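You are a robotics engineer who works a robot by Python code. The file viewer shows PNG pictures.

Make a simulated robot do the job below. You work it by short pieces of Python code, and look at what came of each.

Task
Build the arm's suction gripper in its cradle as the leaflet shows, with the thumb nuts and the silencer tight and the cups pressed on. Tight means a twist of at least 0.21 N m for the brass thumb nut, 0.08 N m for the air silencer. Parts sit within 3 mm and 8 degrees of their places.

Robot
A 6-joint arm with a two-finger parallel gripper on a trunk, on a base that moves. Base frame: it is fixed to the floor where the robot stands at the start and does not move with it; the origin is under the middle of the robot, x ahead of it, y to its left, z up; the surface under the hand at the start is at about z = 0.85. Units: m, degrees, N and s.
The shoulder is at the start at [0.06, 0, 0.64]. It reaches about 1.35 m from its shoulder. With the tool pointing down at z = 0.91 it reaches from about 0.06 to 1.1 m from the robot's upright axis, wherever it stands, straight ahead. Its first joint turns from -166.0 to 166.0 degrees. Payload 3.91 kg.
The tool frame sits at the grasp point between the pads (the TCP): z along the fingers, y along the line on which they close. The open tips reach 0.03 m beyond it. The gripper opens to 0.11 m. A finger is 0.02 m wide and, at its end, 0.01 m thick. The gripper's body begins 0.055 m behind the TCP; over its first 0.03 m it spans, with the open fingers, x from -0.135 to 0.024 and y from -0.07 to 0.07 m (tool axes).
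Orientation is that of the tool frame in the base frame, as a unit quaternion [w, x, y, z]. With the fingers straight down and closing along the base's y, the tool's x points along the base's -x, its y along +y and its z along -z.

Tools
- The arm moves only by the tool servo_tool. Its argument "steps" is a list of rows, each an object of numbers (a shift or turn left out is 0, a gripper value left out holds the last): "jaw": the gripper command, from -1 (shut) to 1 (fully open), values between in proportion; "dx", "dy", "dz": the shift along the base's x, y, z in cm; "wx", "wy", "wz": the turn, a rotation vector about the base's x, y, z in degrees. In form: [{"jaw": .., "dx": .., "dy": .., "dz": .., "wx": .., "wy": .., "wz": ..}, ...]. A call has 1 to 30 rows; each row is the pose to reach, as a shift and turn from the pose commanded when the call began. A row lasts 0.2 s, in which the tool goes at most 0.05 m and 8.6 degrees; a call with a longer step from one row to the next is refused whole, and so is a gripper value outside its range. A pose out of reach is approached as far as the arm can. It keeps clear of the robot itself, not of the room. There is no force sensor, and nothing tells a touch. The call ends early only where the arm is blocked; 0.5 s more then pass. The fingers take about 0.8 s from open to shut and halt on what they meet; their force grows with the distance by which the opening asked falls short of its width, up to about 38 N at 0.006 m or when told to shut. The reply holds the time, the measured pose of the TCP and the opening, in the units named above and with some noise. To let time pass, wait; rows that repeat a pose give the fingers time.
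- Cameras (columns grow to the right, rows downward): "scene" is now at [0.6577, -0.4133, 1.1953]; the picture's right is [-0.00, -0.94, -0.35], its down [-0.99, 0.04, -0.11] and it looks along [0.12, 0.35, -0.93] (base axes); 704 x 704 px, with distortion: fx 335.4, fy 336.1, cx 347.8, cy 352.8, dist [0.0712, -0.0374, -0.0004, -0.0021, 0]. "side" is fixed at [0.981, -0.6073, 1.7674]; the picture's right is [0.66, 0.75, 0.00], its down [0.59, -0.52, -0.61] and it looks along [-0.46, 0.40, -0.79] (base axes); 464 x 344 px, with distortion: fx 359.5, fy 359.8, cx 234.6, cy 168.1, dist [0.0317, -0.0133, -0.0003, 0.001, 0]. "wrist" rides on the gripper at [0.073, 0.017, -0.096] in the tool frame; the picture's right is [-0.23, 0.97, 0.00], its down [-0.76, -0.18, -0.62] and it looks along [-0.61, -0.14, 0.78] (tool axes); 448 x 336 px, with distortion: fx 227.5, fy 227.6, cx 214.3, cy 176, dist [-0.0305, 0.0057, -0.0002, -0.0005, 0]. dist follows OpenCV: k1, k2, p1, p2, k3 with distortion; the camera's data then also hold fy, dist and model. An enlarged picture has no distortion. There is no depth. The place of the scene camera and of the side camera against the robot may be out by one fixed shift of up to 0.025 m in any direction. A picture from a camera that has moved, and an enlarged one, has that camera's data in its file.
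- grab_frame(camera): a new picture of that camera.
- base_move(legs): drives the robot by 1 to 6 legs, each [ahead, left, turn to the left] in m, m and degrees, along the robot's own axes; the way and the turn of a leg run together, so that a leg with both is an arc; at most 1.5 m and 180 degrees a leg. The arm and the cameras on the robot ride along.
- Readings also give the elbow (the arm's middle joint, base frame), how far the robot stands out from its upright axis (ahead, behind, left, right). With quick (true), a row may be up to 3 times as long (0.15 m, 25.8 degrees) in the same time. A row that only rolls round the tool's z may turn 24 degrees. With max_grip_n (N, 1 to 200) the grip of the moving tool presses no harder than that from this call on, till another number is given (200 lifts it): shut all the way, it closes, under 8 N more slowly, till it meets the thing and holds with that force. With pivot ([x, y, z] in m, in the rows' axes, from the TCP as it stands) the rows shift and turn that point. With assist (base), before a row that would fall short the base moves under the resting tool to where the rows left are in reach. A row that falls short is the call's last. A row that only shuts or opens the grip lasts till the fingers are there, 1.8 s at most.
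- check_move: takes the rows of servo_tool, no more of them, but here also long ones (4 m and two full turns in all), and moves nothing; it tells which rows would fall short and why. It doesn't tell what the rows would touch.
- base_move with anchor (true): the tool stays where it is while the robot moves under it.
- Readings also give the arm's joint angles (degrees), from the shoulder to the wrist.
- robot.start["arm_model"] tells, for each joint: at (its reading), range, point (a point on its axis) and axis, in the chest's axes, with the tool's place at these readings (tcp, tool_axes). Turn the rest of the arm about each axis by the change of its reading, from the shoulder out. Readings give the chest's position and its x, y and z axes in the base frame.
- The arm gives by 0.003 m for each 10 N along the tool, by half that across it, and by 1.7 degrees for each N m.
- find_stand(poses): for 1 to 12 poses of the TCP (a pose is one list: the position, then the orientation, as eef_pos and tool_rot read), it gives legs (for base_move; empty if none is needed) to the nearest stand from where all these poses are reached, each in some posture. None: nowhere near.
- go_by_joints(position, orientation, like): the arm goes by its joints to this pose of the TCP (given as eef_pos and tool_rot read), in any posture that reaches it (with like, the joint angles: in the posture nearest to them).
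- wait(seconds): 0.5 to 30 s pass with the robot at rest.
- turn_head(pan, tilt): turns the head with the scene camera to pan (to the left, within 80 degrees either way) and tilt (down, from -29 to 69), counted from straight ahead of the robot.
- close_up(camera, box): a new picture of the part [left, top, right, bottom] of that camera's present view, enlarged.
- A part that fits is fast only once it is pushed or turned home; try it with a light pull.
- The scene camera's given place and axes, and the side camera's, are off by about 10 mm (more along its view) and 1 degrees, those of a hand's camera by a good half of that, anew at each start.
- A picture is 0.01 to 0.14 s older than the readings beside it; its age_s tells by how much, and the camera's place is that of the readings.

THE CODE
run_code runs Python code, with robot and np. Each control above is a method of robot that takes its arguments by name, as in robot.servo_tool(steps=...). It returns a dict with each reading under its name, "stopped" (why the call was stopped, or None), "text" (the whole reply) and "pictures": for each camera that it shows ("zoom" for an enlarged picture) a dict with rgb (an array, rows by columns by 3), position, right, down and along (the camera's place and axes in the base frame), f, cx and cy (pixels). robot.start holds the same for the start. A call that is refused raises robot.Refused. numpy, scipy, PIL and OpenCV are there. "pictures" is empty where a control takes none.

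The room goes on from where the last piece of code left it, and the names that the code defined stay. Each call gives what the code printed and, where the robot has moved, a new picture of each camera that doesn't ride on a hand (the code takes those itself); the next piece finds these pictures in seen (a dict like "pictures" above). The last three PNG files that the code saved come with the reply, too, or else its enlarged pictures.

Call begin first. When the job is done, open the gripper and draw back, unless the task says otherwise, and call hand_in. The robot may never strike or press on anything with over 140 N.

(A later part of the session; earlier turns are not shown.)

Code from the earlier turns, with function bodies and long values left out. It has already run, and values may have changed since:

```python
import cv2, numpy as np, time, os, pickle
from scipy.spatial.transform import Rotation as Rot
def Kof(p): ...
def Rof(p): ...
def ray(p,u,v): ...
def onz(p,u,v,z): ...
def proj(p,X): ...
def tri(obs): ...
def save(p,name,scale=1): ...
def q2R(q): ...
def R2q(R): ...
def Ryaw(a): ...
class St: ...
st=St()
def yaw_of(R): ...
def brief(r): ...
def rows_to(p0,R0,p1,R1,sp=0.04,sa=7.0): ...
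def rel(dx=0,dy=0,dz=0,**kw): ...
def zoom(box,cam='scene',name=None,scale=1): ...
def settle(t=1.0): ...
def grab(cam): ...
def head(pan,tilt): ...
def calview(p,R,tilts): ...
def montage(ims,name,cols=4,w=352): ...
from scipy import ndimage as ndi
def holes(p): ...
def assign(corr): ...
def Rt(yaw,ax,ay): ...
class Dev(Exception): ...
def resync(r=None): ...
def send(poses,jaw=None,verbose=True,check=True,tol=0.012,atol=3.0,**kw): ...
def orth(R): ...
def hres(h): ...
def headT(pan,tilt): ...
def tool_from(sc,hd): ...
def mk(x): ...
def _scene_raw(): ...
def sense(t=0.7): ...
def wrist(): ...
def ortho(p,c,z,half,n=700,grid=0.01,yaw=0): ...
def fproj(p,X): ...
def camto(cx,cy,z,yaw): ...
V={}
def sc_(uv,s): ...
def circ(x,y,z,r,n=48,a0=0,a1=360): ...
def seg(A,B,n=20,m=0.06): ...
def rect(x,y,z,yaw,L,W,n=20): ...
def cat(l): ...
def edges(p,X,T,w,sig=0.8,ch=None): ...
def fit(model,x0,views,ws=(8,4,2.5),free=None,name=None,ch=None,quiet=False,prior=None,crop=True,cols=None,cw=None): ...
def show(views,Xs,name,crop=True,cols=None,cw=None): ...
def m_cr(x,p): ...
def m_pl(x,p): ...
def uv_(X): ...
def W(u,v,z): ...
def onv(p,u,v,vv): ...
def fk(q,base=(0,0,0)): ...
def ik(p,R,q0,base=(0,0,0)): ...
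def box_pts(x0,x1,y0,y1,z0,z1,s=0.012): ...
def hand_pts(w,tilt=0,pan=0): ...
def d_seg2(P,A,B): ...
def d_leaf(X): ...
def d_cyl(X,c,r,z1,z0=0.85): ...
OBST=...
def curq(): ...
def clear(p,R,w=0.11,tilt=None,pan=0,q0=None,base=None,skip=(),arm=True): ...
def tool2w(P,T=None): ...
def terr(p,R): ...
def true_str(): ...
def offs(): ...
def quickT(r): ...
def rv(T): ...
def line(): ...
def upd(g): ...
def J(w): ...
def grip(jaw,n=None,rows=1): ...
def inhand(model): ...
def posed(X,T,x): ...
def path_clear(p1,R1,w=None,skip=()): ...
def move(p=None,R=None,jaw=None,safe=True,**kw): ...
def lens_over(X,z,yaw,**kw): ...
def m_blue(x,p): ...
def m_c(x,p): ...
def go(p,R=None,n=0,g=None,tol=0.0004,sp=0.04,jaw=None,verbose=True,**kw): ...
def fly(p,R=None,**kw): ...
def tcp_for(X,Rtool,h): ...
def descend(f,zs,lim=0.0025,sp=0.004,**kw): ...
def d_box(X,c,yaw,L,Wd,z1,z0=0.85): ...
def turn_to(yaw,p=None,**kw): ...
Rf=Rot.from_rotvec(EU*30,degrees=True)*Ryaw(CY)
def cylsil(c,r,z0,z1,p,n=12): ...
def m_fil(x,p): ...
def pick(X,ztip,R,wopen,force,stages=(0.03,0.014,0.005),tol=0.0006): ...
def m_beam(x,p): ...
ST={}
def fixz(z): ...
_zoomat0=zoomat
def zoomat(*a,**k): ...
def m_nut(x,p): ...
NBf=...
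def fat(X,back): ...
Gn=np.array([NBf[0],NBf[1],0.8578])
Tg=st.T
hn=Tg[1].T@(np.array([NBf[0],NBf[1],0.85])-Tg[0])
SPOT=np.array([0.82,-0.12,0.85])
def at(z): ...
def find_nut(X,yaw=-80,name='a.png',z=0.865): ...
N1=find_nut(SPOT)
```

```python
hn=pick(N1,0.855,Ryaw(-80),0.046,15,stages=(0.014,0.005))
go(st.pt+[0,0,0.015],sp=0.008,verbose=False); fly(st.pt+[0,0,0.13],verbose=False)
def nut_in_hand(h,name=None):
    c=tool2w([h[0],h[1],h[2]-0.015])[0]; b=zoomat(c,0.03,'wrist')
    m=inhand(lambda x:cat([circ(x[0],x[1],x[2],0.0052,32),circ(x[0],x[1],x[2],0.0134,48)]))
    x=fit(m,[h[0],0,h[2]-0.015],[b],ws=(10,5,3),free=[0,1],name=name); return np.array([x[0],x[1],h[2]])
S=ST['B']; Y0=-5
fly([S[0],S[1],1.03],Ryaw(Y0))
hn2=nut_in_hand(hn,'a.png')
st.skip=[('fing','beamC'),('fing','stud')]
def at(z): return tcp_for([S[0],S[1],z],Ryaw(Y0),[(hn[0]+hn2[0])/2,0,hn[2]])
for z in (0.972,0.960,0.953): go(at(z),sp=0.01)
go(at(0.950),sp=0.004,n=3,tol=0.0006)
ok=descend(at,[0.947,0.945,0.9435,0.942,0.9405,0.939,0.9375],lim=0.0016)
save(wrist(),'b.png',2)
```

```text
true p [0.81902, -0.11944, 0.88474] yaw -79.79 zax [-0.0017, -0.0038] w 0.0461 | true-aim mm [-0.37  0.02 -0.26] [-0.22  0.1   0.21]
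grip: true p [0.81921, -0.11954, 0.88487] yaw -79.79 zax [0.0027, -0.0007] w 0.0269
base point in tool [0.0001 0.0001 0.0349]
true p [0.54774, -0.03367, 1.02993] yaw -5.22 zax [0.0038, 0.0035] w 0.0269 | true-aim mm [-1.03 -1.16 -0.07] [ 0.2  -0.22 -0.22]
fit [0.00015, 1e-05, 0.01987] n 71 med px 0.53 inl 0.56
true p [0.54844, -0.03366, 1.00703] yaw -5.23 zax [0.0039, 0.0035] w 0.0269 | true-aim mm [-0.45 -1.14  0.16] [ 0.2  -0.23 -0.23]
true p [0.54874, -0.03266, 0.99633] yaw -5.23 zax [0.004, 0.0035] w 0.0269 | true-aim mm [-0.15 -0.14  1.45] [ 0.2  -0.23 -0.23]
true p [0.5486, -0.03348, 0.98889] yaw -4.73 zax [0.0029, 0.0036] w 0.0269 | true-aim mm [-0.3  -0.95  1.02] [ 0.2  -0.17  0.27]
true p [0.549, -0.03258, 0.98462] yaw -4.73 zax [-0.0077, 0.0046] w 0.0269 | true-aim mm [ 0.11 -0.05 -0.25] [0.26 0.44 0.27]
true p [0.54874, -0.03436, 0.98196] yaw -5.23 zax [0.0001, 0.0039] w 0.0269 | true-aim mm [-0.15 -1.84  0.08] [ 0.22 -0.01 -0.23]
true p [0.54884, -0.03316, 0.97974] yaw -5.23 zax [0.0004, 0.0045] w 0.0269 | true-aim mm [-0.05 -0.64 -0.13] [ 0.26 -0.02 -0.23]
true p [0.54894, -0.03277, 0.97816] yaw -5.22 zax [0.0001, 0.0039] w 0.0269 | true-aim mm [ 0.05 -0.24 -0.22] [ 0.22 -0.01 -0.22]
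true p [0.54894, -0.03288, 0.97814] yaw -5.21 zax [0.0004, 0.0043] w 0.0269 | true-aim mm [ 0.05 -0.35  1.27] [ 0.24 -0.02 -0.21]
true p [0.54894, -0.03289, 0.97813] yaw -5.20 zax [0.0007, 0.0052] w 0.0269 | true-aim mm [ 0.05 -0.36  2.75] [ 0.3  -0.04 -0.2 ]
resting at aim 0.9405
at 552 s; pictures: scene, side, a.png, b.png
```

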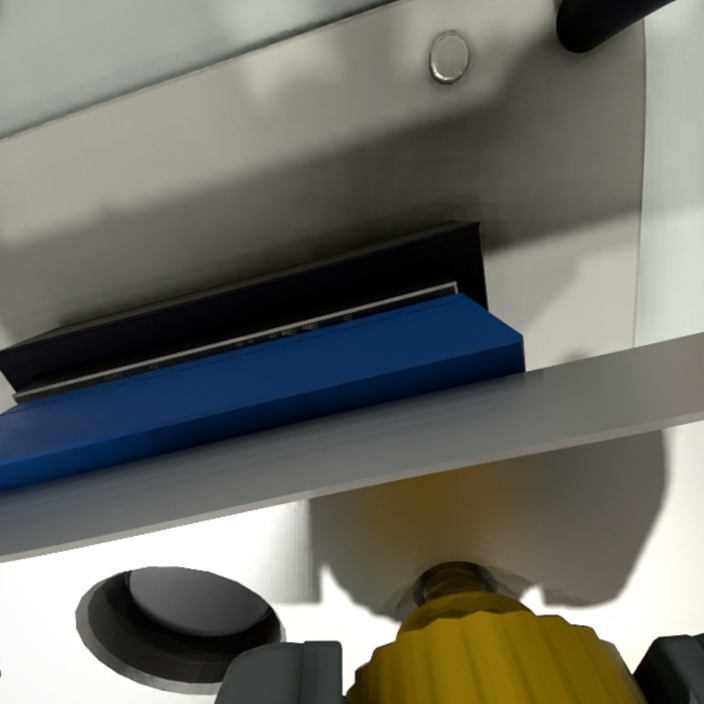

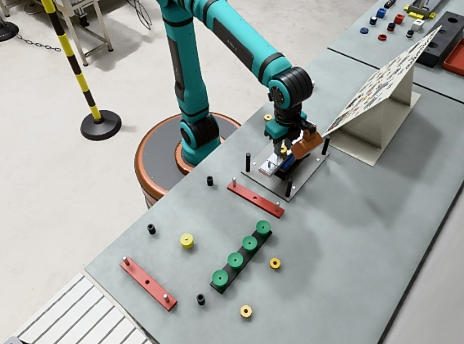

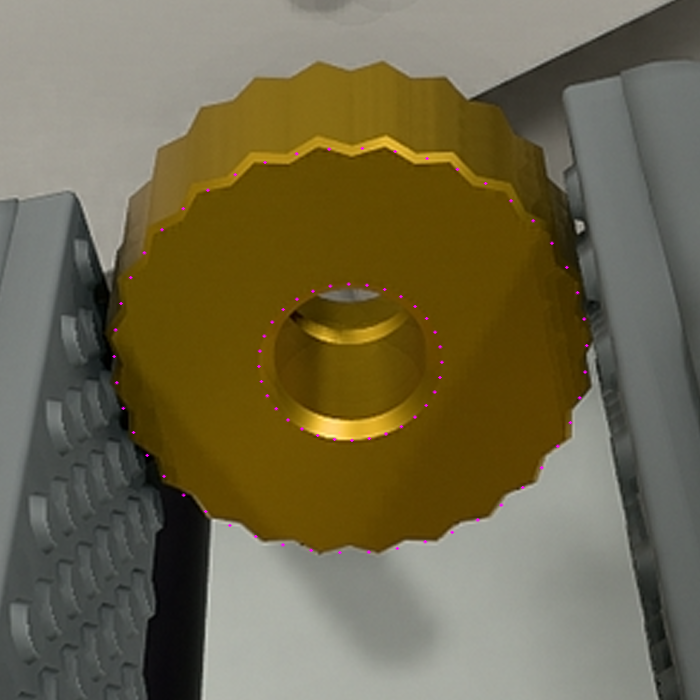

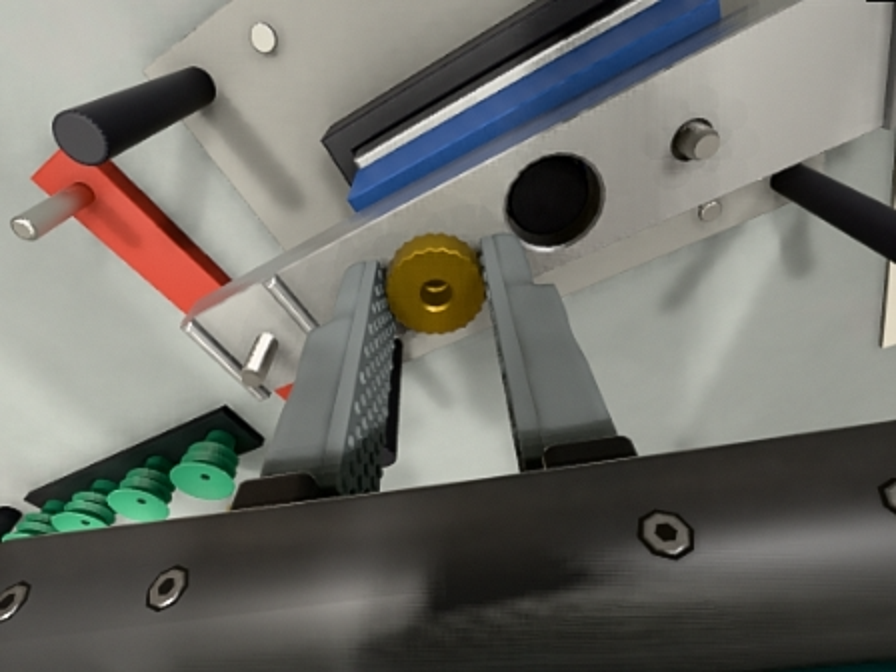

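```python
def teeth(c,b=None,n=24,r0=0.0126,r1=0.0140):
    """phase (deg, world, mod 360/n) of the knurl round centre c (top face)"""
    b=b or zoomat(c,0.03,'wrist')
    a=np.radians(np.arange(0,360,1.0)); rs=np.linspace(r0,r1,6)
    X=np.stack([c[0]+np.outer(rs,np.cos(a)),c[1]+np.outer(rs,np.sin(a)),np.full((6,360),c[2])],-1).reshape(-1,3)
    uv=fproj(b,X).reshape(6,360,2).astype(np.float32); im=cv2.remap(b['rgb'].astype(np.float32),uv[...,0],uv[...,1],cv2.INTER_LINEAR)
    s=((im[...,0]-im[...,2])/(im.sum(-1)+10)).mean(0)
    d=np.array(c[:2])-b['position'][:2]; w=np.clip(np.cos(a-np.arctan2(d[1],d[0])),0,1)**0.5   # far side: against the background
    s=s-ndi.uniform_filter1d(s,int(360/n),mode='wrap'); z=(s*w*np.exp(1j*n*a)).sum()/w.sum()
    return np.degrees(np.angle(z))/n%(360/n),abs(z)
def yawT(): return yaw_of(Rot.from_matrix(st.T[1]))
def yawC(): return yaw_of(st.R)
def twist(S,yaw,ztcp,hx=0.0,hz=0.02,phase=True,sa=7.5):
    R=Ryaw(yaw); p=np.array([S[0],S[1],ztcp])-R.apply([hx,0,0])
    e=go(p,R,g=0,verbose=False,sa=sa)
    lag=(yawT()-yaw+180)%360-180
    s='yaw aim %.1f lag %.2f z %.5f (+%.2f) xy err %s w %.4f'%(yaw,lag,st.T[0][2],e[2]*1000,np.round(e[:2]*1000,1),st.last['width'])
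    ph=None
    if phase:
        ph,amp=teeth(tool2w([hx,0,hz])[0]); s+=' teeth in hand %.1f world %.1f (%.3f)'%((ph-yawT())%15,ph,amp); ph=(ph-yawT())%15
    print(s); return lag,ph
for y in (-5,-25,-62,-99,-136,-165):
    twist(S,y,st.T[0][2]-0.0013,hn[0])
```

```text
yaw aim -5.0 lag -0.20 z 0.97813 (+1.30) xy err [ 0.1 -0.4] w 0.0269 teeth in hand 10.5 world 5.2 (0.034)
yaw aim -25.0 lag -0.05 z 0.97795 (+1.12) xy err [ 0.1 -0.2] w 0.0269 teeth in hand 9.9 world 14.9 (0.034)
yaw aim -62.0 lag -0.08 z 0.97780 (+1.16) xy err [ 0.2 -0. ] w 0.0269 teeth in hand 9.9 world 7.8 (0.035)
yaw aim -99.0 lag -0.02 z 0.97773 (+1.23) xy err [ 0.1 -0.1] w 0.0269 teeth in hand 10.0 world 0.9 (0.031)
yaw aim -136.0 lag -0.08 z 0.97763 (+1.21) xy err [ 0.7 -0. ] w 0.0269 teeth in hand 9.9 world 8.8 (0.019)
yaw aim -165.0 lag 0.05 z 0.97739 (+1.05) xy err [0.5 0. ] w 0.0269 teeth in hand 9.9 world 9.9 (0.035)
at 562 s; pictures: scene, side, 1236_zoom.png, 1241_zoom.png, 1246_zoom.png
```

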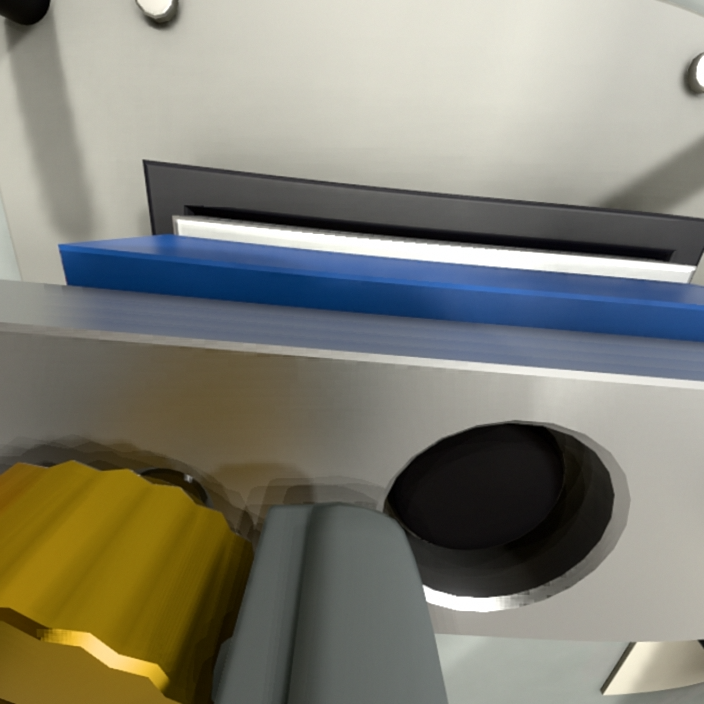

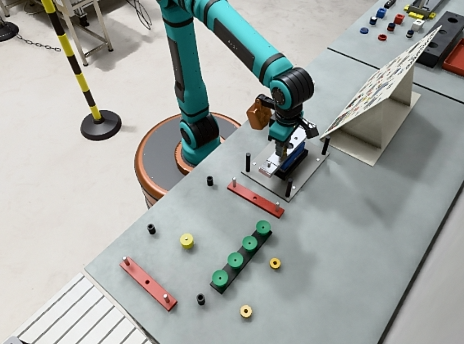

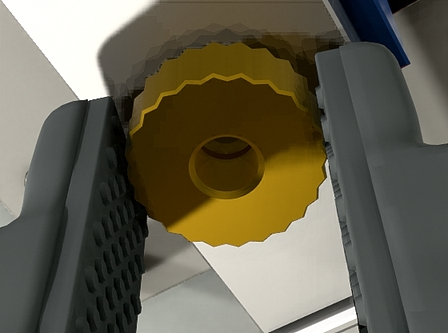

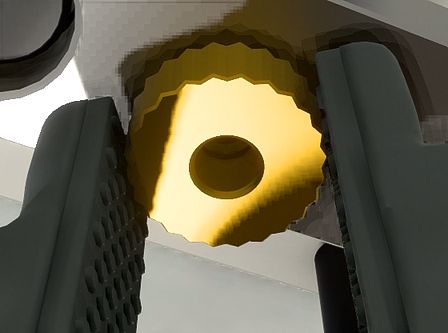

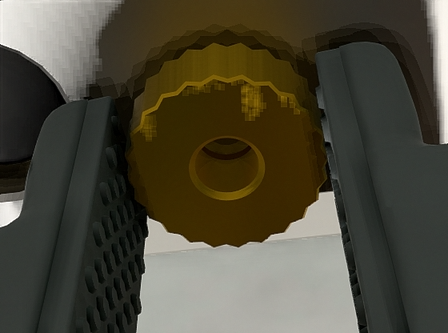

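```python
class Sc: pass
sw=Sc(); sw.zb=st.T[0][2]-hn[2]; sw.hz=hn[2]; sw.hx=hn[0]; sw.H=0.015; sw.turned=160; sw.n=24; sw.rr=(0.0126,0.0140); sw.hz0=0.035; sw.open=0.038
def regrip(S,y0,force,verbose=True):
    robot_r=robot.servo_tool(steps=[{'jaw':J(sw.open)}]*2); st.last=robot_r
    zt=sw.zb+sw.hz0
    y=st.yaw
    while y0-y>165: y+=120; move(None,st.off[1]*Ryaw(y),verbose=False)
    go([S[0],S[1],zt],Ryaw(y0),g=0.4,verbose=False,sa=20,n=0); st.yaw=y0
    e=np.array([S[0],S[1],zt])-st.T[0]
    if np.linalg.norm(e)>0.0007: go([S[0],S[1],zt],g=0.4,verbose=False,n=2,tol=0.0007)
    st.last=robot.servo_tool(steps=[{'jaw':-1}],max_grip_n=force); sense(0.6)
    h=st.T[1].T@(np.array([S[0],S[1],sw.zb])-st.T[0]); sw.hz=h[2]; sw.hx=h[0]
    sw.ph=(teeth(tool2w([sw.hx,0,sw.hz-sw.H])[0],n=sw.n,r0=sw.rr[0],r1=sw.rr[1])[0]-yawT())%(360/sw.n)
    if verbose: print('regrip h',np.round(h*1000,2),'w',st.last['width'],'lag %.2f'%((yawT()-y0+180)%360-180),'ph %.1f'%sw.ph)
def tw(S,yaw,press=0.0008,verbose=True):
    R=Ryaw(yaw); p=np.array([S[0],S[1],sw.zb+sw.hz-press])-R.apply([sw.hx,0,0])
    e=go(p,R,g=0,verbose=False,sa=7.5)
    lag=(yawT()-yaw+180)%360-180; per=360/sw.n
    ph,amp=teeth(tool2w([sw.hx,0,sw.hz-sw.H])[0],n=sw.n,r0=sw.rr[0],r1=sw.rr[1]); ph=(ph-yawT())%per
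    slip=(ph-sw.ph+per*0.2)%per-per*0.2; sw.ph=ph
    sw.turned+=st.yaw-yaw-slip; st.yaw=yaw; sw.zb=st.T[0][2]-sw.hz
    if verbose: print(' yaw %.1f lag %.2f slip %.1f zb %.5f (+%.1f) xy %s w %.4f turned %.0f amp %.3f'%(yaw,lag,slip,sw.zb,e[2]*1000,np.round(e[:2]*1000,1),st.last['width'],sw.turned,amp))
    return lag,slip
st.yaw=-165
def run_down(S,zseat,force,y0=-5,y1=-165,margin=0.0005,maxn=12,step=53.3):
    for k in range(maxn):
        if st.yaw<=y1+5: regrip(S,y0,force)
        while st.yaw>y1+1:
            lag,slip=tw(S,max(y1,st.yaw-step))
            if abs(slip)>2 or lag>0.5 or sw.zb<zseat+margin: return
run_down(S,0.9382,15,maxn=4)
save(wrist(),'b.png',1.5)
```

```text
regrip h [ 0.33  0.03 35.18] w 0.0266 lag -0.04 ph 0.3
 yaw -58.3 lag -0.15 slip 0.0 zb 0.94225 (+0.5) xy [0.2 0.1] w 0.0266 turned 213 amp 0.036
 yaw -111.6 lag 0.19 slip 0.2 zb 0.94214 (+0.7) xy [0.2 0.1] w 0.0266 turned 266 amp 0.032
 yaw -164.9 lag -0.21 slip -0.1 zb 0.94187 (+0.5) xy [-0.1 -0.1] w 0.0266 turned 320 amp 0.037
regrip h [-0.76  0.02 34.53] w 0.0271 lag 0.08 ph 4.7
 yaw -58.3 lag 0.21 slip 0.3 zb 0.94171 (+0.6) xy [-0.1 -0.2] w 0.0271 turned 373 amp 0.027
 yaw -111.6 lag 0.08 slip 0.2 zb 0.94149 (+0.6) xy [-0.4 -0.2] w 0.0271 turned 426 amp 0.023
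 yaw -164.9 lag 0.22 slip 0.3 zb 0.94127 (+0.6) xy [-0.5 -0.1] w 0.0271 turned 479 amp 0.031
regrip h [-0.03  0.21 34.69] w 0.0271 lag 0.15 ph 11.1
 yaw -58.3 lag 0.12 slip -0.3 zb 0.94110 (+0.6) xy [ 0.1 -0.2] w 0.0271 turned 532 amp 0.030
 yaw -111.6 lag 0.08 slip 0.2 zb 0.94095 (+0.6) xy [ 0.3 -0.2] w 0.0271 turned 586 amp 0.028
 yaw -164.9 lag 0.04 slip 0.0 zb 0.94063 (+0.5) xy [ 0.1 -0. ] w 0.0271 turned 639 amp 0.032
regrip h [ 0.2  -0.07 34.06] w 0.0267 lag 0.12 ph 1.3
 yaw -58.3 lag -0.21 slip 0.0 zb 0.94045 (+0.6) xy [0.2 0.1] w 0.0267 turned 692 amp 0.037
 yaw -111.6 lag 0.19 slip 0.1 zb 0.94019 (+0.5) xy [0.3 0.2] w 0.0267 turned 745 amp 0.037
 yaw -164.9 lag 0.08 slip -0.2 zb 0.94000 (+0.6) xy [0.5 0.1] w 0.0267 turned 799 amp 0.035
at 622 s; pictures: scene, side, b.png
```

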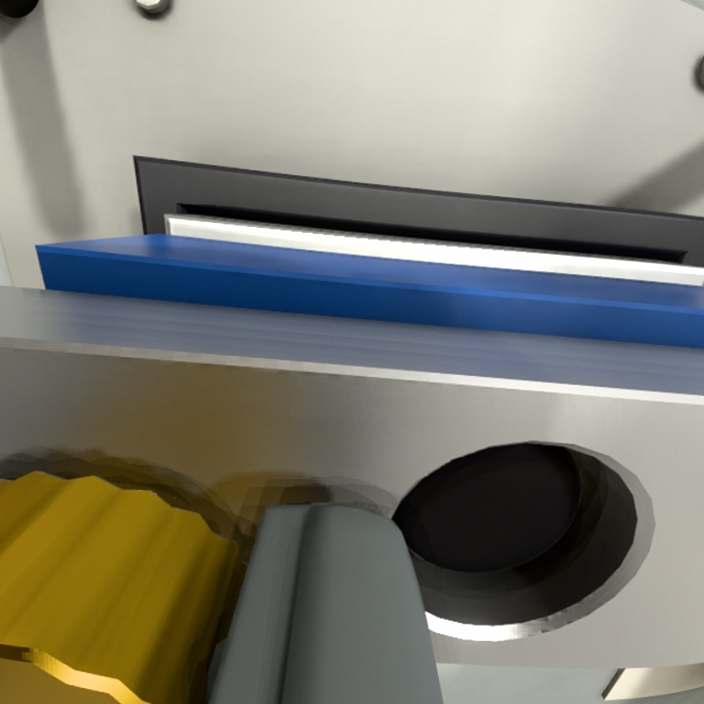

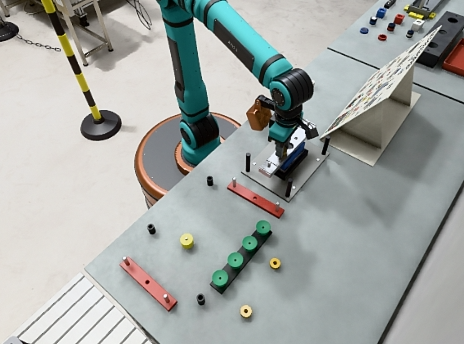

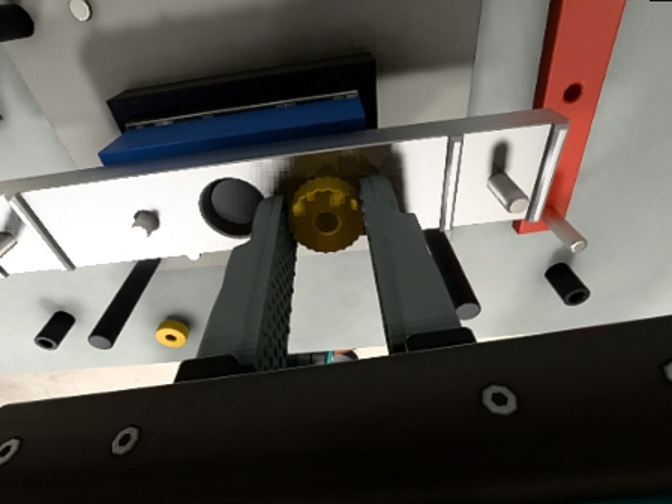

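```python
run_down(S,0.9382,15,maxn=4,margin=0.0005)
def snug(S,force,y0=-5,y1=-165,step=11,maxn=40,lagmax=1.2,nslip=2):
    c=0
    for k in range(maxn):
        if st.yaw-step<y1: regrip(S,y0,force)
        lag,slip=tw(S,st.yaw-step,press=0.0004)
        c=c+1 if slip>step*0.6 else 0
        if c>=nslip or lag>lagmax: return True
    return False
print(snug(S,15,maxn=25))
save(wrist(),'b.png',1.5)
```

```text
regrip h [ 0.23 -0.31 34.93] w 0.0271 lag 0.05 ph 6.6
 yaw -58.3 lag 0.13 slip 0.6 zb 0.93977 (+0.6) xy [0.1 0.3] w 0.0270 turned 852 amp 0.039
 yaw -111.6 lag 0.03 slip 0.2 zb 0.93955 (+0.6) xy [0.5 0.4] w 0.0270 turned 905 amp 0.036
 yaw -164.9 lag 0.09 slip 0.7 zb 0.93938 (+0.6) xy [0.6 0.2] w 0.0270 turned 957 amp 0.038
regrip h [ 0.25  0.18 35.22] w 0.0271 lag 0.02 ph 13.2
 yaw -58.3 lag -0.05 slip 0.2 zb 0.93912 (+0.5) xy [-0.2  0.1] w 0.0271 turned 1010 amp 0.037
 yaw -111.6 lag -0.13 slip 0.1 zb 0.93892 (+0.6) xy [-0.2  0.2] w 0.0271 turned 1064 amp 0.031
 yaw -164.9 lag -0.06 slip -0.3 zb 0.93869 (+0.6) xy [0.1 0.1] w 0.0271 turned 1117 amp 0.037
regrip h [ 0.45  0.11 35.24] w 0.0269 lag 0.12 ph 3.0
 yaw -16.0 lag -0.19 slip -0.4 zb 0.93858 (+0.3) xy [-0. -0.] w 0.0269 turned 1129 amp 0.034
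 yaw -27.0 lag -0.26 slip -0.4 zb 0.93856 (+0.4) xy [-0.1  0.3] w 0.0269 turned 1140 amp 0.034
 yaw -38.0 lag -0.14 slip 0.2 zb 0.93848 (+0.3) xy [-0.3  0.3] w 0.0269 turned 1151 amp 0.035
 yaw -49.0 lag -0.22 slip -0.1 zb 0.93844 (+0.4) xy [-0.5  0.3] w 0.0269 turned 1162 amp 0.036
 yaw -60.0 lag -0.07 slip 0.1 zb 0.93843 (+0.4) xy [-0.5  0.2] w 0.0269 turned 1173 amp 0.037
 yaw -71.0 lag -0.24 slip -0.0 zb 0.93841 (+0.4) xy [-0.4  0.3] w 0.0269 turned 1184 amp 0.041
 yaw -82.0 lag -0.02 slip -0.1 zb 0.93838 (+0.4) xy [-0.4  0.3] w 0.0269 turned 1195 amp 0.040
 yaw -93.0 lag -0.19 slip -0.1 zb 0.93833 (+0.3) xy [-0.3  0.3] w 0.0269 turned 1206 amp 0.036
 yaw -104.0 lag -0.28 slip 0.2 zb 0.93824 (+0.3) xy [-0.4  0.3] w 0.0269 turned 1217 amp 0.036
 yaw -115.0 lag -0.07 slip -0.2 zb 0.93827 (+0.4) xy [-0.1  0.5] w 0.0269 turned 1228 amp 0.035
 yaw -126.0 lag -0.18 slip -0.3 zb 0.93817 (+0.3) xy [-0.6  0.4] w 0.0269 turned 1239 amp 0.022
 yaw -137.0 lag -0.34 slip 0.7 zb 0.93813 (+0.4) xy [-0.   0.7] w 0.0269 turned 1249 amp 0.029
 yaw -148.0 lag -0.28 slip -0.4 zb 0.93808 (+0.4) xy [-0.1  0.6] w 0.0269 turned 1261 amp 0.037
 yaw -159.0 lag -0.23 slip -0.1 zb 0.93803 (+0.3) xy [-0.   0.6] w 0.0269 turned 1272 amp 0.039
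regrip h [ 0.21 -0.27 35.68] w 0.0267 lag -0.27 ph 13.2
 yaw -16.0 lag -0.00 slip -0.1 zb 0.93803 (+0.4) xy [0.1 0.2] w 0.0267 turned 1283 amp 0.035
 yaw -27.0 lag -0.18 slip 0.2 zb 0.93800 (+0.4) xy [0.  0.1] w 0.0267 turned 1294 amp 0.032
 yaw -38.0 lag -0.01 slip -0.2 zb 0.93798 (+0.4) xy [-0.1  0. ] w 0.0267 turned 1305 amp 0.033
 yaw -49.0 lag 0.22 slip 0.1 zb 0.93787 (+0.3) xy [-0.2  0.1] w 0.0266 turned 1316 amp 0.033
 yaw -60.0 lag -0.17 slip 0.1 zb 0.93777 (+0.3) xy [-0.1 -0. ] w 0.0267 turned 1327 amp 0.033
 yaw -71.0 lag -0.09 slip 0.2 zb 0.93777 (+0.4) xy [-0.1  0. ] w 0.0267 turned 1338 amp 0.037
 yaw -82.0 lag 0.08 slip 0.2 zb 0.93770 (+0.3) xy [-0.1 -0.1] w 0.0267 turned 1348 amp 0.036
 yaw -93.0 lag -0.07 slip 0.1 zb 0.93768 (+0.4) xy [-0.2  0. ] w 0.0267 turned 1359 amp 0.034
 yaw -104.0 lag 0.02 slip 0.1 zb 0.93768 (+0.4) xy [ 0.2 -0. ] w 0.0267 turned 1370 amp 0.031
 yaw -115.0 lag 0.21 slip 0.1 zb 0.93766 (+0.4) xy [0.2 0. ] w 0.0267 turned 1381 amp 0.031
 yaw -126.0 lag 0.19 slip -0.4 zb 0.93758 (+0.3) xy [0.1 0. ] w 0.0267 turned 1393 amp 0.021
False
at 703 s; pictures: scene, side, b.png
```

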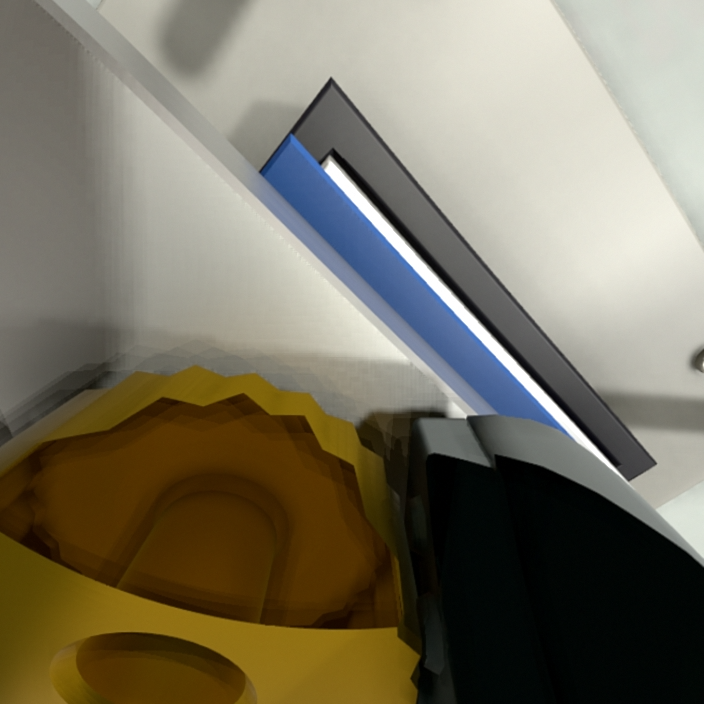

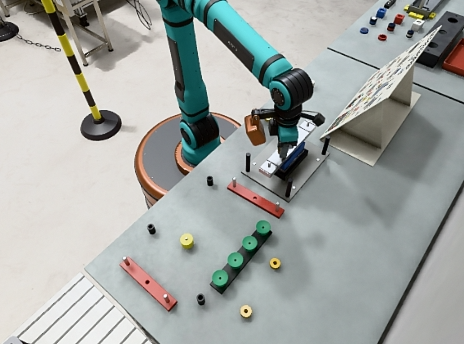

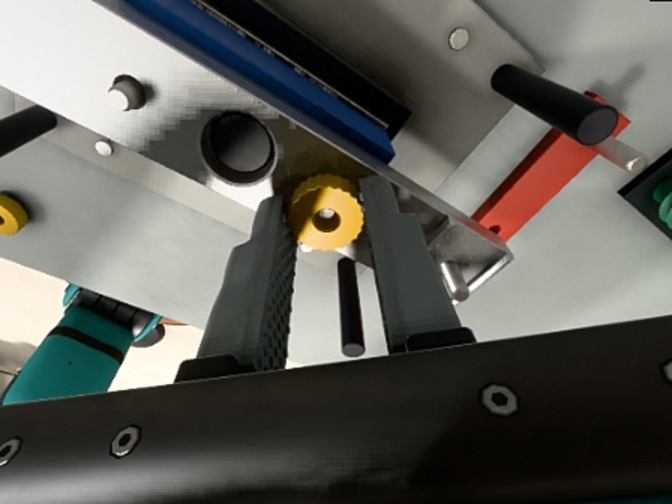

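```python
print(snug(S,15,maxn=16))
save(wrist(),'b.png',1.5)
```

```text
yaw -137.0 lag -0.15 slip 1.0 zb 0.93753 (+0.4) xy [-0.2 -0. ] w 0.0266 turned 1402 amp 0.017
 yaw -148.0 lag -0.08 slip -0.5 zb 0.93752 (+0.4) xy [-0.2 -0.1] w 0.0266 turned 1414 amp 0.031
 yaw -159.0 lag 0.02 slip -0.2 zb 0.93742 (+0.3) xy [-0.2 -0.2] w 0.0266 turned 1425 amp 0.034
regrip h [-0.38  0.25 34.96] w 0.0268 lag 0.11 ph 10.1
 yaw -16.0 lag -0.06 slip 3.0 zb 0.93742 (+0.4) xy [ 0.7 -0.4] w 0.0265 turned 1433 amp 0.020
 yaw -27.0 lag 0.24 slip 0.9 zb 0.93742 (+0.4) xy [ 0.4 -0.5] w 0.0265 turned 1443 amp 0.025
 yaw -38.0 lag 0.24 slip 1.1 zb 0.93741 (+0.4) xy [ 0.  -0.4] w 0.0265 turned 1453 amp 0.031
 yaw -49.0 lag 0.16 slip 0.5 zb 0.93732 (+0.3) xy [ 0.2 -0.5] w 0.0265 turned 1464 amp 0.030
 yaw -60.0 lag 0.19 slip 4.6 zb 0.93737 (+0.4) xy [-0.1 -0.2] w 0.0269 turned 1470 amp 0.038
 yaw -71.0 lag 0.33 slip 10.8 zb 0.93697 (+0.0) xy [-0.1 -0.4] w 0.0274 turned 1470 amp 0.042
 yaw -82.0 lag 0.08 slip 11.2 zb 0.93677 (+0.2) xy [-0.2  0. ] w 0.0268 turned 1470 amp 0.035
True
at 722 s; pictures: scene, side, b.png
```

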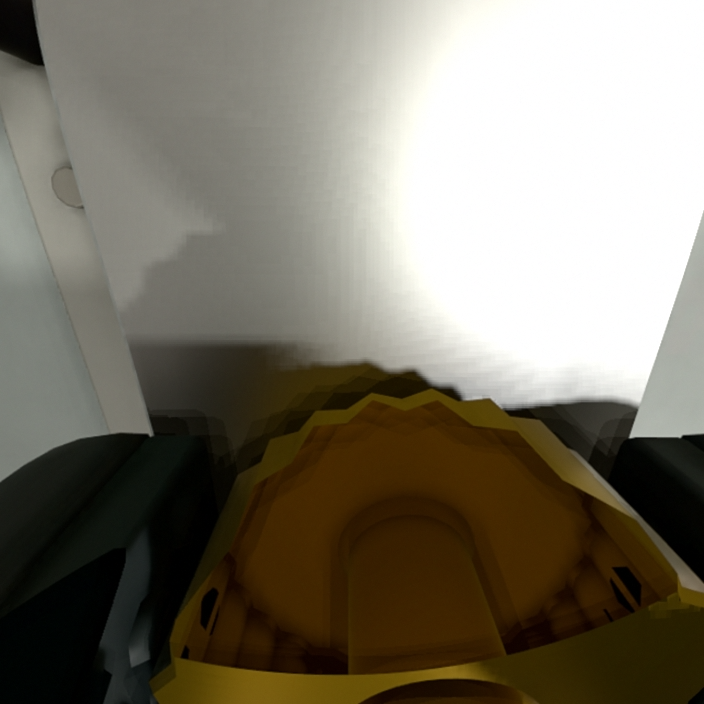

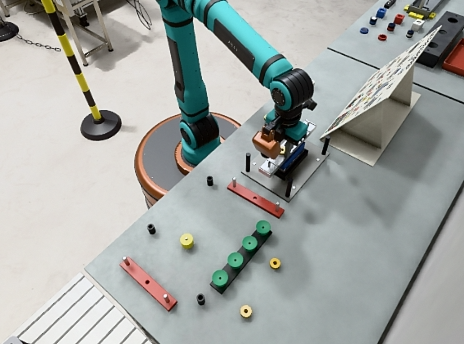

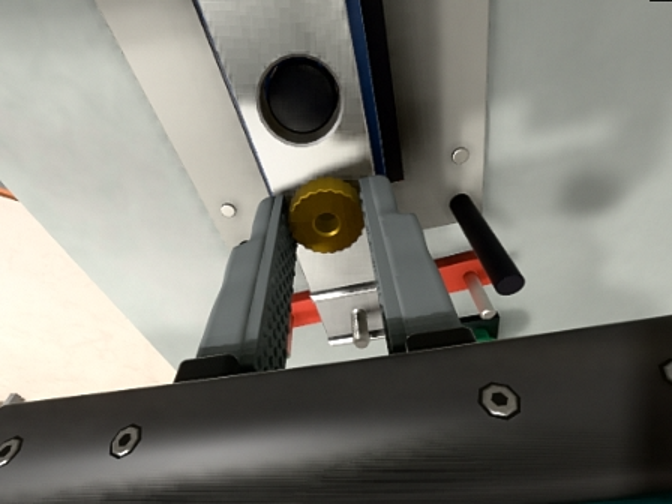

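```python
def lagC(): return (yawT()-yawC()+180)%360-180
print('now',lagC())
sw.zb=0.9382
st.last=robot.servo_tool(steps=[{'jaw':J(sw.open)}]*2)
go([S[0],S[1],sw.zb+0.035],Ryaw(-5),g=0,verbose=False,sa=20); st.yaw=-5
L=[]
for y in np.arange(-11,-70,-6.0):
    go([S[0],S[1],sw.zb+0.035],Ryaw(y),g=0,verbose=False); st.yaw=y; L.append(lagC())
print('free',np.round(L,2))
def tw2(S,d):
    """pure turn by d degrees clockwise; lag at once and after a wait"""
    yaw=st.yaw-d; R=Ryaw(yaw); p=np.array([S[0],S[1],sw.zb+sw.hz])-R.apply([sw.hx,0,0]); dp,dR=st.off
    move(p+dp,dR*R,verbose=False,sa=7.5); st.Rt=R; st.pt=p; sense(0); l0=lagC(); sense(0.7); l1=lagC(); per=360/sw.n
    phw,amp=teeth(tool2w([sw.hx,0,sw.hz-sw.H])[0],n=sw.n,r0=sw.rr[0],r1=sw.rr[1]); ph=(phw-yawT())%per
    slip=(ph-sw.ph+per*0.2)%per-per*0.2; sw.ph=ph; sw.turned+=d-slip; st.yaw=yaw
    print(' yaw %.0f lag %.2f -> %.2f slip %.1f world %.1f z %.5f xy %s w %.4f turned %.1f'%(yaw,l0,l1,slip,phw,st.T[0][2],np.round((st.T[0]-p)[:2]*1000,1),st.last['width'],sw.turned))
    return l0,l1,slip
regrip(S,-20,26)
for k in range(10): tw2(S,6)
save(wrist(),'b.png',1.5)
```

```text
now 0.23518566805327623
free [0.37 0.14 0.02 0.27 0.07 0.39 0.19 0.08 0.4  0.19]
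regrip h [ 0.05  0.02 34.63] w 0.027 lag -0.05 ph 10.5
 yaw -26 lag 0.67 -> 0.45 slip 4.4 world 4.1 z 0.97271 xy [0.1 0.1] w 0.0263 turned 1471.8
 yaw -32 lag 0.86 -> 0.65 slip 0.5 world 13.8 z 0.97264 xy [0.2 0. ] w 0.0263 turned 1477.3
 yaw -38 lag 0.54 -> 0.26 slip 1.2 world 8.7 z 0.97272 xy [-0.  -0.1] w 0.0266 turned 1482.0
 yaw -44 lag 0.83 -> 0.60 slip -0.1 world 2.9 z 0.97264 xy [ 0.  -0.1] w 0.0266 turned 1488.1
 yaw -50 lag 0.88 -> 0.60 slip 0.9 world 12.9 z 0.97270 xy [-0. -0.] w 0.0263 turned 1493.2
 yaw -56 lag 0.97 -> 0.66 slip 0.3 world 7.2 z 0.97261 xy [-0.   0.1] w 0.0263 turned 1498.9
 yaw -62 lag 0.95 -> 0.60 slip 1.0 world 2.2 z 0.97260 xy [-0.   0.2] w 0.0263 turned 1503.9
 yaw -68 lag 0.62 -> 0.50 slip 5.9 world 2.0 z 0.97269 xy [-0.4  0.6] w 0.0270 turned 1503.9
 yaw -74 lag 0.44 -> 0.38 slip 5.8 world 1.7 z 0.97277 xy [-0.3  0.1] w 0.0268 turned 1504.1
 yaw -80 lag 0.47 -> 0.42 slip 5.1 world 0.9 z 0.97278 xy [-0.  -0.3] w 0.0269 turned 1505.0
at 755 s; pictures: scene, side, b.png
```

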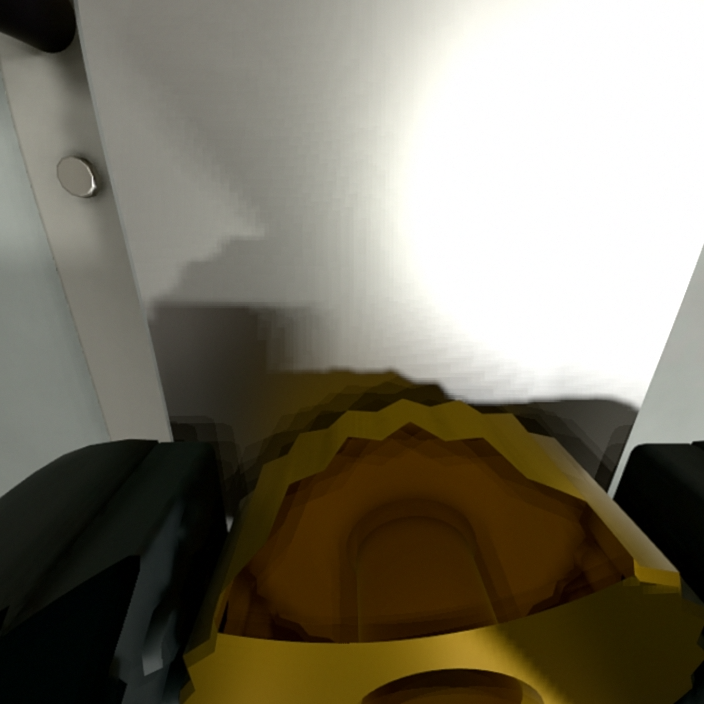

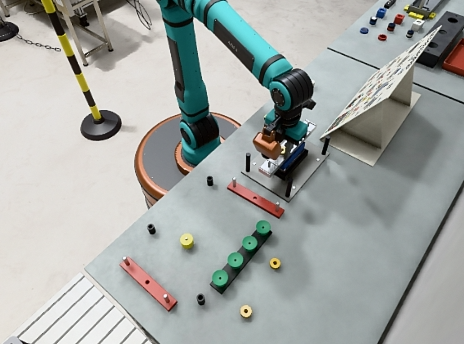

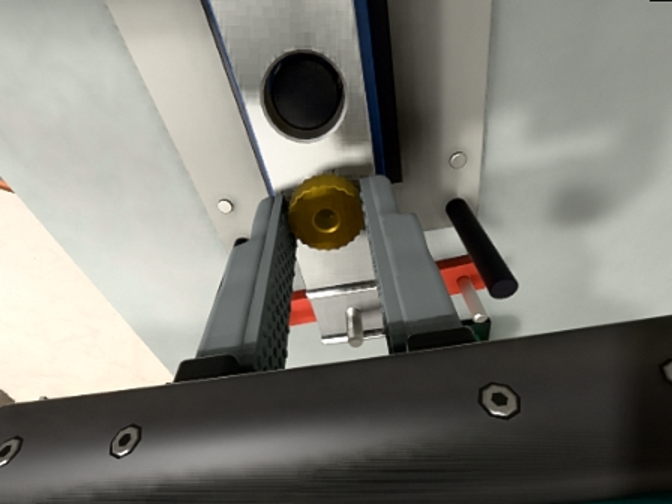

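```python
st.last=robot.servo_tool(steps=[{'jaw':J(sw.open)}]*2)
L=[]
for k in range(10):
    st.yaw-=6; dp,dR=st.off; move(np.array([S[0],S[1],sw.zb+0.035])+dp,dR*Ryaw(st.yaw),verbose=False,sa=7.5); st.Rt=Ryaw(st.yaw); sense(0); l0=lagC(); sense(0.7); L.append((l0,lagC()))
L=np.array(L); print(np.round(L.T,2),L.mean(0))
go([S[0],S[1],1.0],sp=0.01,g=0,verbose=False); go([S[0],S[1],1.02],Ryaw(-80))
a=zoomat([S[0],S[1],0.953],0.024); b=zoomat([S[0],S[1],0.953],0.03,'wrist')
nB=fit(m_nut,[S[0],S[1],0.953,0.0052,0.0134],[a,b],ws=(10,5,3),free=[0,1,2],name='a.png',cw=500)
sA=[zoomat(ST['A'][:3],0.02),zoomat(ST['A'][:3],0.02,'wrist')]
ST['A']=fit(m_c,ST['A'],sA,ws=(14,7,3,2),free=[0,1,2],name='b.png',cw=400)
```

```text
[[ 0.23 -0.05  0.29  0.2   0.01  0.33  0.18  0.45  0.16  0.03]
 [ 0.25  0.03  0.34  0.23  0.05  0.36  0.19  0.46  0.22  0.06]] [0.1818 0.2184]
true p [0.54931, -0.03101, 1.01987] yaw -79.98 zax [-0.0087, -0.0079] w 0.0380 | true-aim mm [ 0.54  1.51 -0.13] [-0.45  0.5   0.02]
fit [0.54823, -0.03215, 0.95309, 0.0052, 0.0134] n 146 med px 0.89 inl 0.58
fit [0.53546, 0.04273, 0.94634, 0.00296] n 41 med px 0.21 inl 0.98
at 774 s; pictures: scene, side, a.png, b.png
```

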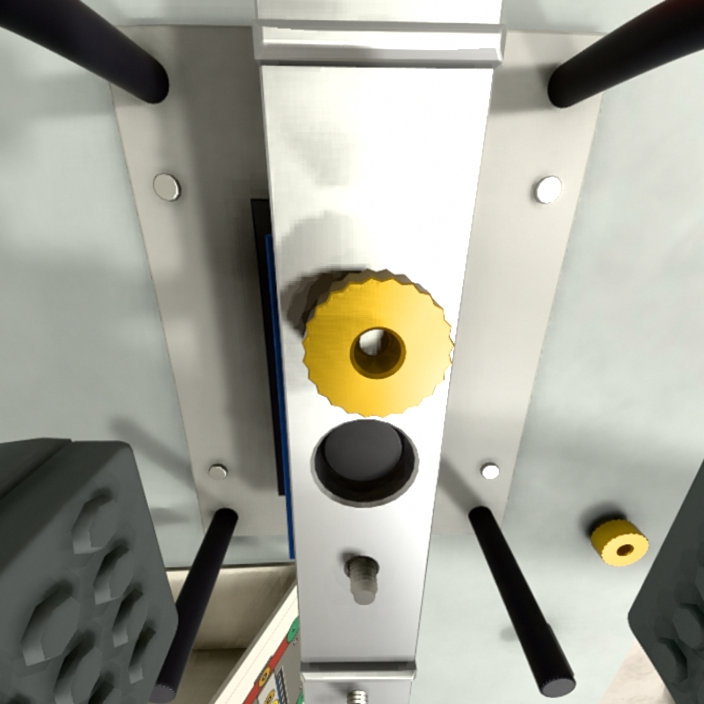

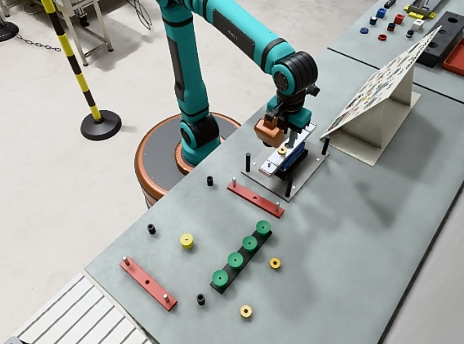

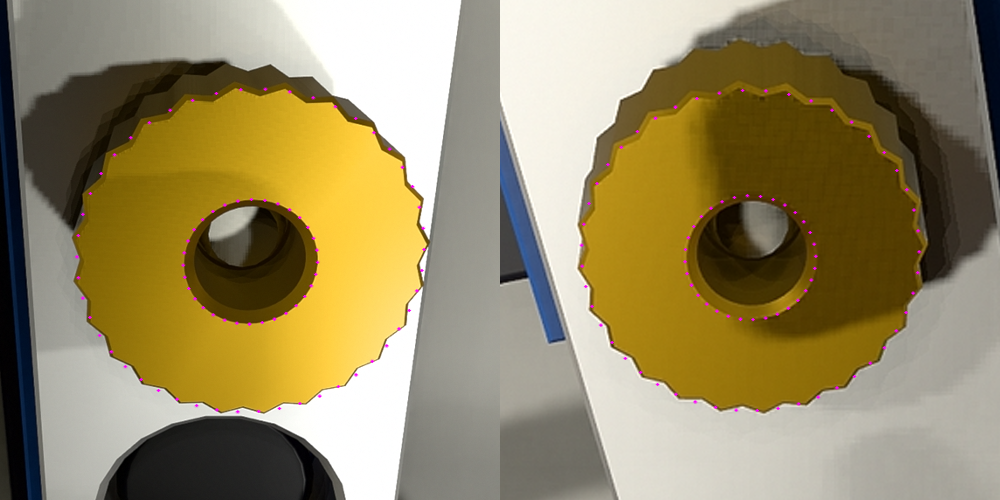

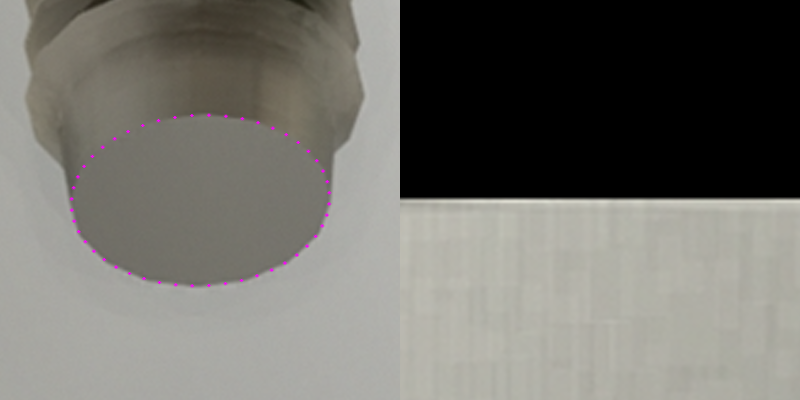

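```python
OBST['nutB']=lambda X:d_cyl(X,nB,0.014,0.9535,0.94)
OBST['red1']=lambda X:np.min([d_box(X,[0.5777,-0.1649],13.5,0.18,0.03,0.862),d_cyl(X,[0.6505,-0.147],0.004,0.902),d_cyl(X,[0.505,-0.183],0.004,0.902)],0)
def best_yaw(X,ztcp,w,ys=range(-160,161,15),tilt=None,skip=()):
    out=[]
    for y in ys:
        c,q=clear([X[0],X[1],ztcp],Ryaw(y),w,tilt,q0=np.array([-np.degrees(np.arctan2(X[1],X[0]-0.06)),0,100,0,80,-y]),skip=[('fing','table'),('upper','table')]+list(skip))
        if abs(q[5])<168: out.append((y,c[0]))
    return out
st.skip=[]
for o in best_yaw([0.371,0.1],0.885,0.046): print(o)
```

```text
(-145, (0.0271, 'body', 'post2'))
(-130, (0.0126, 'body', 'post2'))
(-115, (0.002, 'body', 'post2'))
(-100, (0.0021, 'body', 'post2'))
(-85, (0.0023, 'body', 'post2'))
(-70, (0.002, 'body', 'post2'))
(-55, (0.0061, 'head', 'post2'))
(-40, (0.0019, 'head', 'post2'))
(-25, (0.0, 'head', 'post2'))
(-10, (0.0, 'head', 'post2'))
(5, (0.0, 'head', 'post2'))
(20, (0.0, 'head', 'post2'))
(35, (0.0019, 'head', 'post2'))
(50, (0.0069, 'head', 'post2'))
(65, (0.002, 'body', 'post2'))
(80, (0.0021, 'body', 'post2'))
(95, (0.0023, 'body', 'post2'))
(110, (0.002, 'body', 'post2'))
(125, (0.0148, 'body', 'post2'))
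(140, (0.029, 'body', 'post2'))
(155, (0.0362, 'wcam', 'post2'))
at 774 s; pictures: none, as the robot has not moved
```

```python
fly(W(-0.03,0,1.04),verbose=False); fly([0.371,0.1,1.04],Ryaw(-143))
N2=find_nut([0.371,0.1],-143)
hn=pick(N2,0.855,Ryaw(-143),0.046,15,stages=(0.014,0.005))
go(st.pt+[0,0,0.015],sp=0.008,verbose=False); fly(st.pt+[0,0,0.14],verbose=False)
def start_nut(S,hn,ztip,Y0=-5):
    fly([S[0],S[1],ztip+0.095],Ryaw(Y0))
    hn2=nut_in_hand(hn,'b.png')
    hx=(hn[0]+hn2[0])/2
    def at(z): return tcp_for([S[0],S[1],z],Ryaw(Y0),[hx,0,hn[2]])
    for z in (0.025,0.014,0.007): go(at(ztip+z),sp=0.01,verbose=False)
    go(at(ztip+0.0035),sp=0.004,n=3,tol=0.0006)
    ok=descend(at,ztip+np.array([0,-0.002,-0.0035,-0.005,-0.0065,-0.008]),lim=0.0012)
    sw.zb=st.T[0][2]-hn[2]; sw.hz=hn[2]; sw.hx=hx; sw.turned=0; st.yaw=Y0
    sw.ph=(teeth(tool2w([sw.hx,0,sw.hz-sw.H])[0],n=sw.n,r0=sw.rr[0],r1=sw.rr[1])[0]-yawT())%(360/sw.n)
    print('rests at',sw.zb,'onto the stud by mm',(ztip-sw.zb)*1000)
S=ST['A']
fly([0.42,0.05,1.04],Ryaw(-80),verbose=False)
st.skip=[('fing','beamC'),('fing','stud')]
start_nut(S,hn,0.9465)
```

```text
true p [0.37313, 0.09837, 1.04037] yaw -143.08 zax [-0.0108, 0.0014] w 0.0380 | true-aim mm [ 2.13 -1.63  0.37] [ 0.08  0.62 -0.08]
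fit [0.36181, 0.09927, 0.86502, 0.0052, 0.0134] n 142 med px 0.90 inl 0.54
true p [0.36144, 0.09896, 0.88534] yaw -143.09 zax [-0.0017, -0.0008] w 0.0458 | true-aim mm [-0.38 -0.31  0.34] [-0.04  0.1  -0.09]
grip: true p [0.36149, 0.09935, 0.88481] yaw -142.86 zax [-0.0043, -0.0007] w 0.0272
base point in tool [0.0003 0.0003 0.0348]
true p [0.53612, 0.0442, 1.04047] yaw -5.00 zax [0.0115, 0.0022] w 0.0272 | true-aim mm [ 0.67  1.48 -1.03] [ 0.13 -0.66  0.  ]
fit [0.00018, 1e-05, 0.01981] n 75 med px 0.28 inl 0.59
true p [0.53592, 0.04271, 0.98463] yaw -5.01 zax [-0.0011, 0.0028] w 0.0272 | true-aim mm [ 0.21  0.01 -0.19] [ 0.16  0.07 -0.01]
true p [0.53582, 0.04221, 0.98213] yaw -5.01 zax [-0.0012, 0.0028] w 0.0272 | true-aim mm [ 0.11 -0.49  0.82] [ 0.16  0.07 -0.01]
true p [0.53552, 0.04191, 0.97934] yaw -5.01 zax [-0.0014, 0.0029] w 0.0271 | true-aim mm [-0.19 -0.79  0.03] [ 0.17  0.08 -0.01]
true p [0.53542, 0.04212, 0.97763] yaw -5.01 zax [-0.0012, 0.003] w 0.0271 | true-aim mm [-0.29 -0.59 -0.18] [ 0.17  0.07 -0.01]
true p [0.53552, 0.04203, 0.97771] yaw -5.03 zax [-0.0025, 0.003] w 0.0271 | true-aim mm [-0.19 -0.67  1.4 ] [ 0.17  0.15 -0.03]
resting at aim 0.9415
rests at 0.942899578930215 onto the stud by mm 3.600421069784976
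at 810 s; pictures: scene, side, a.png, b.png
```

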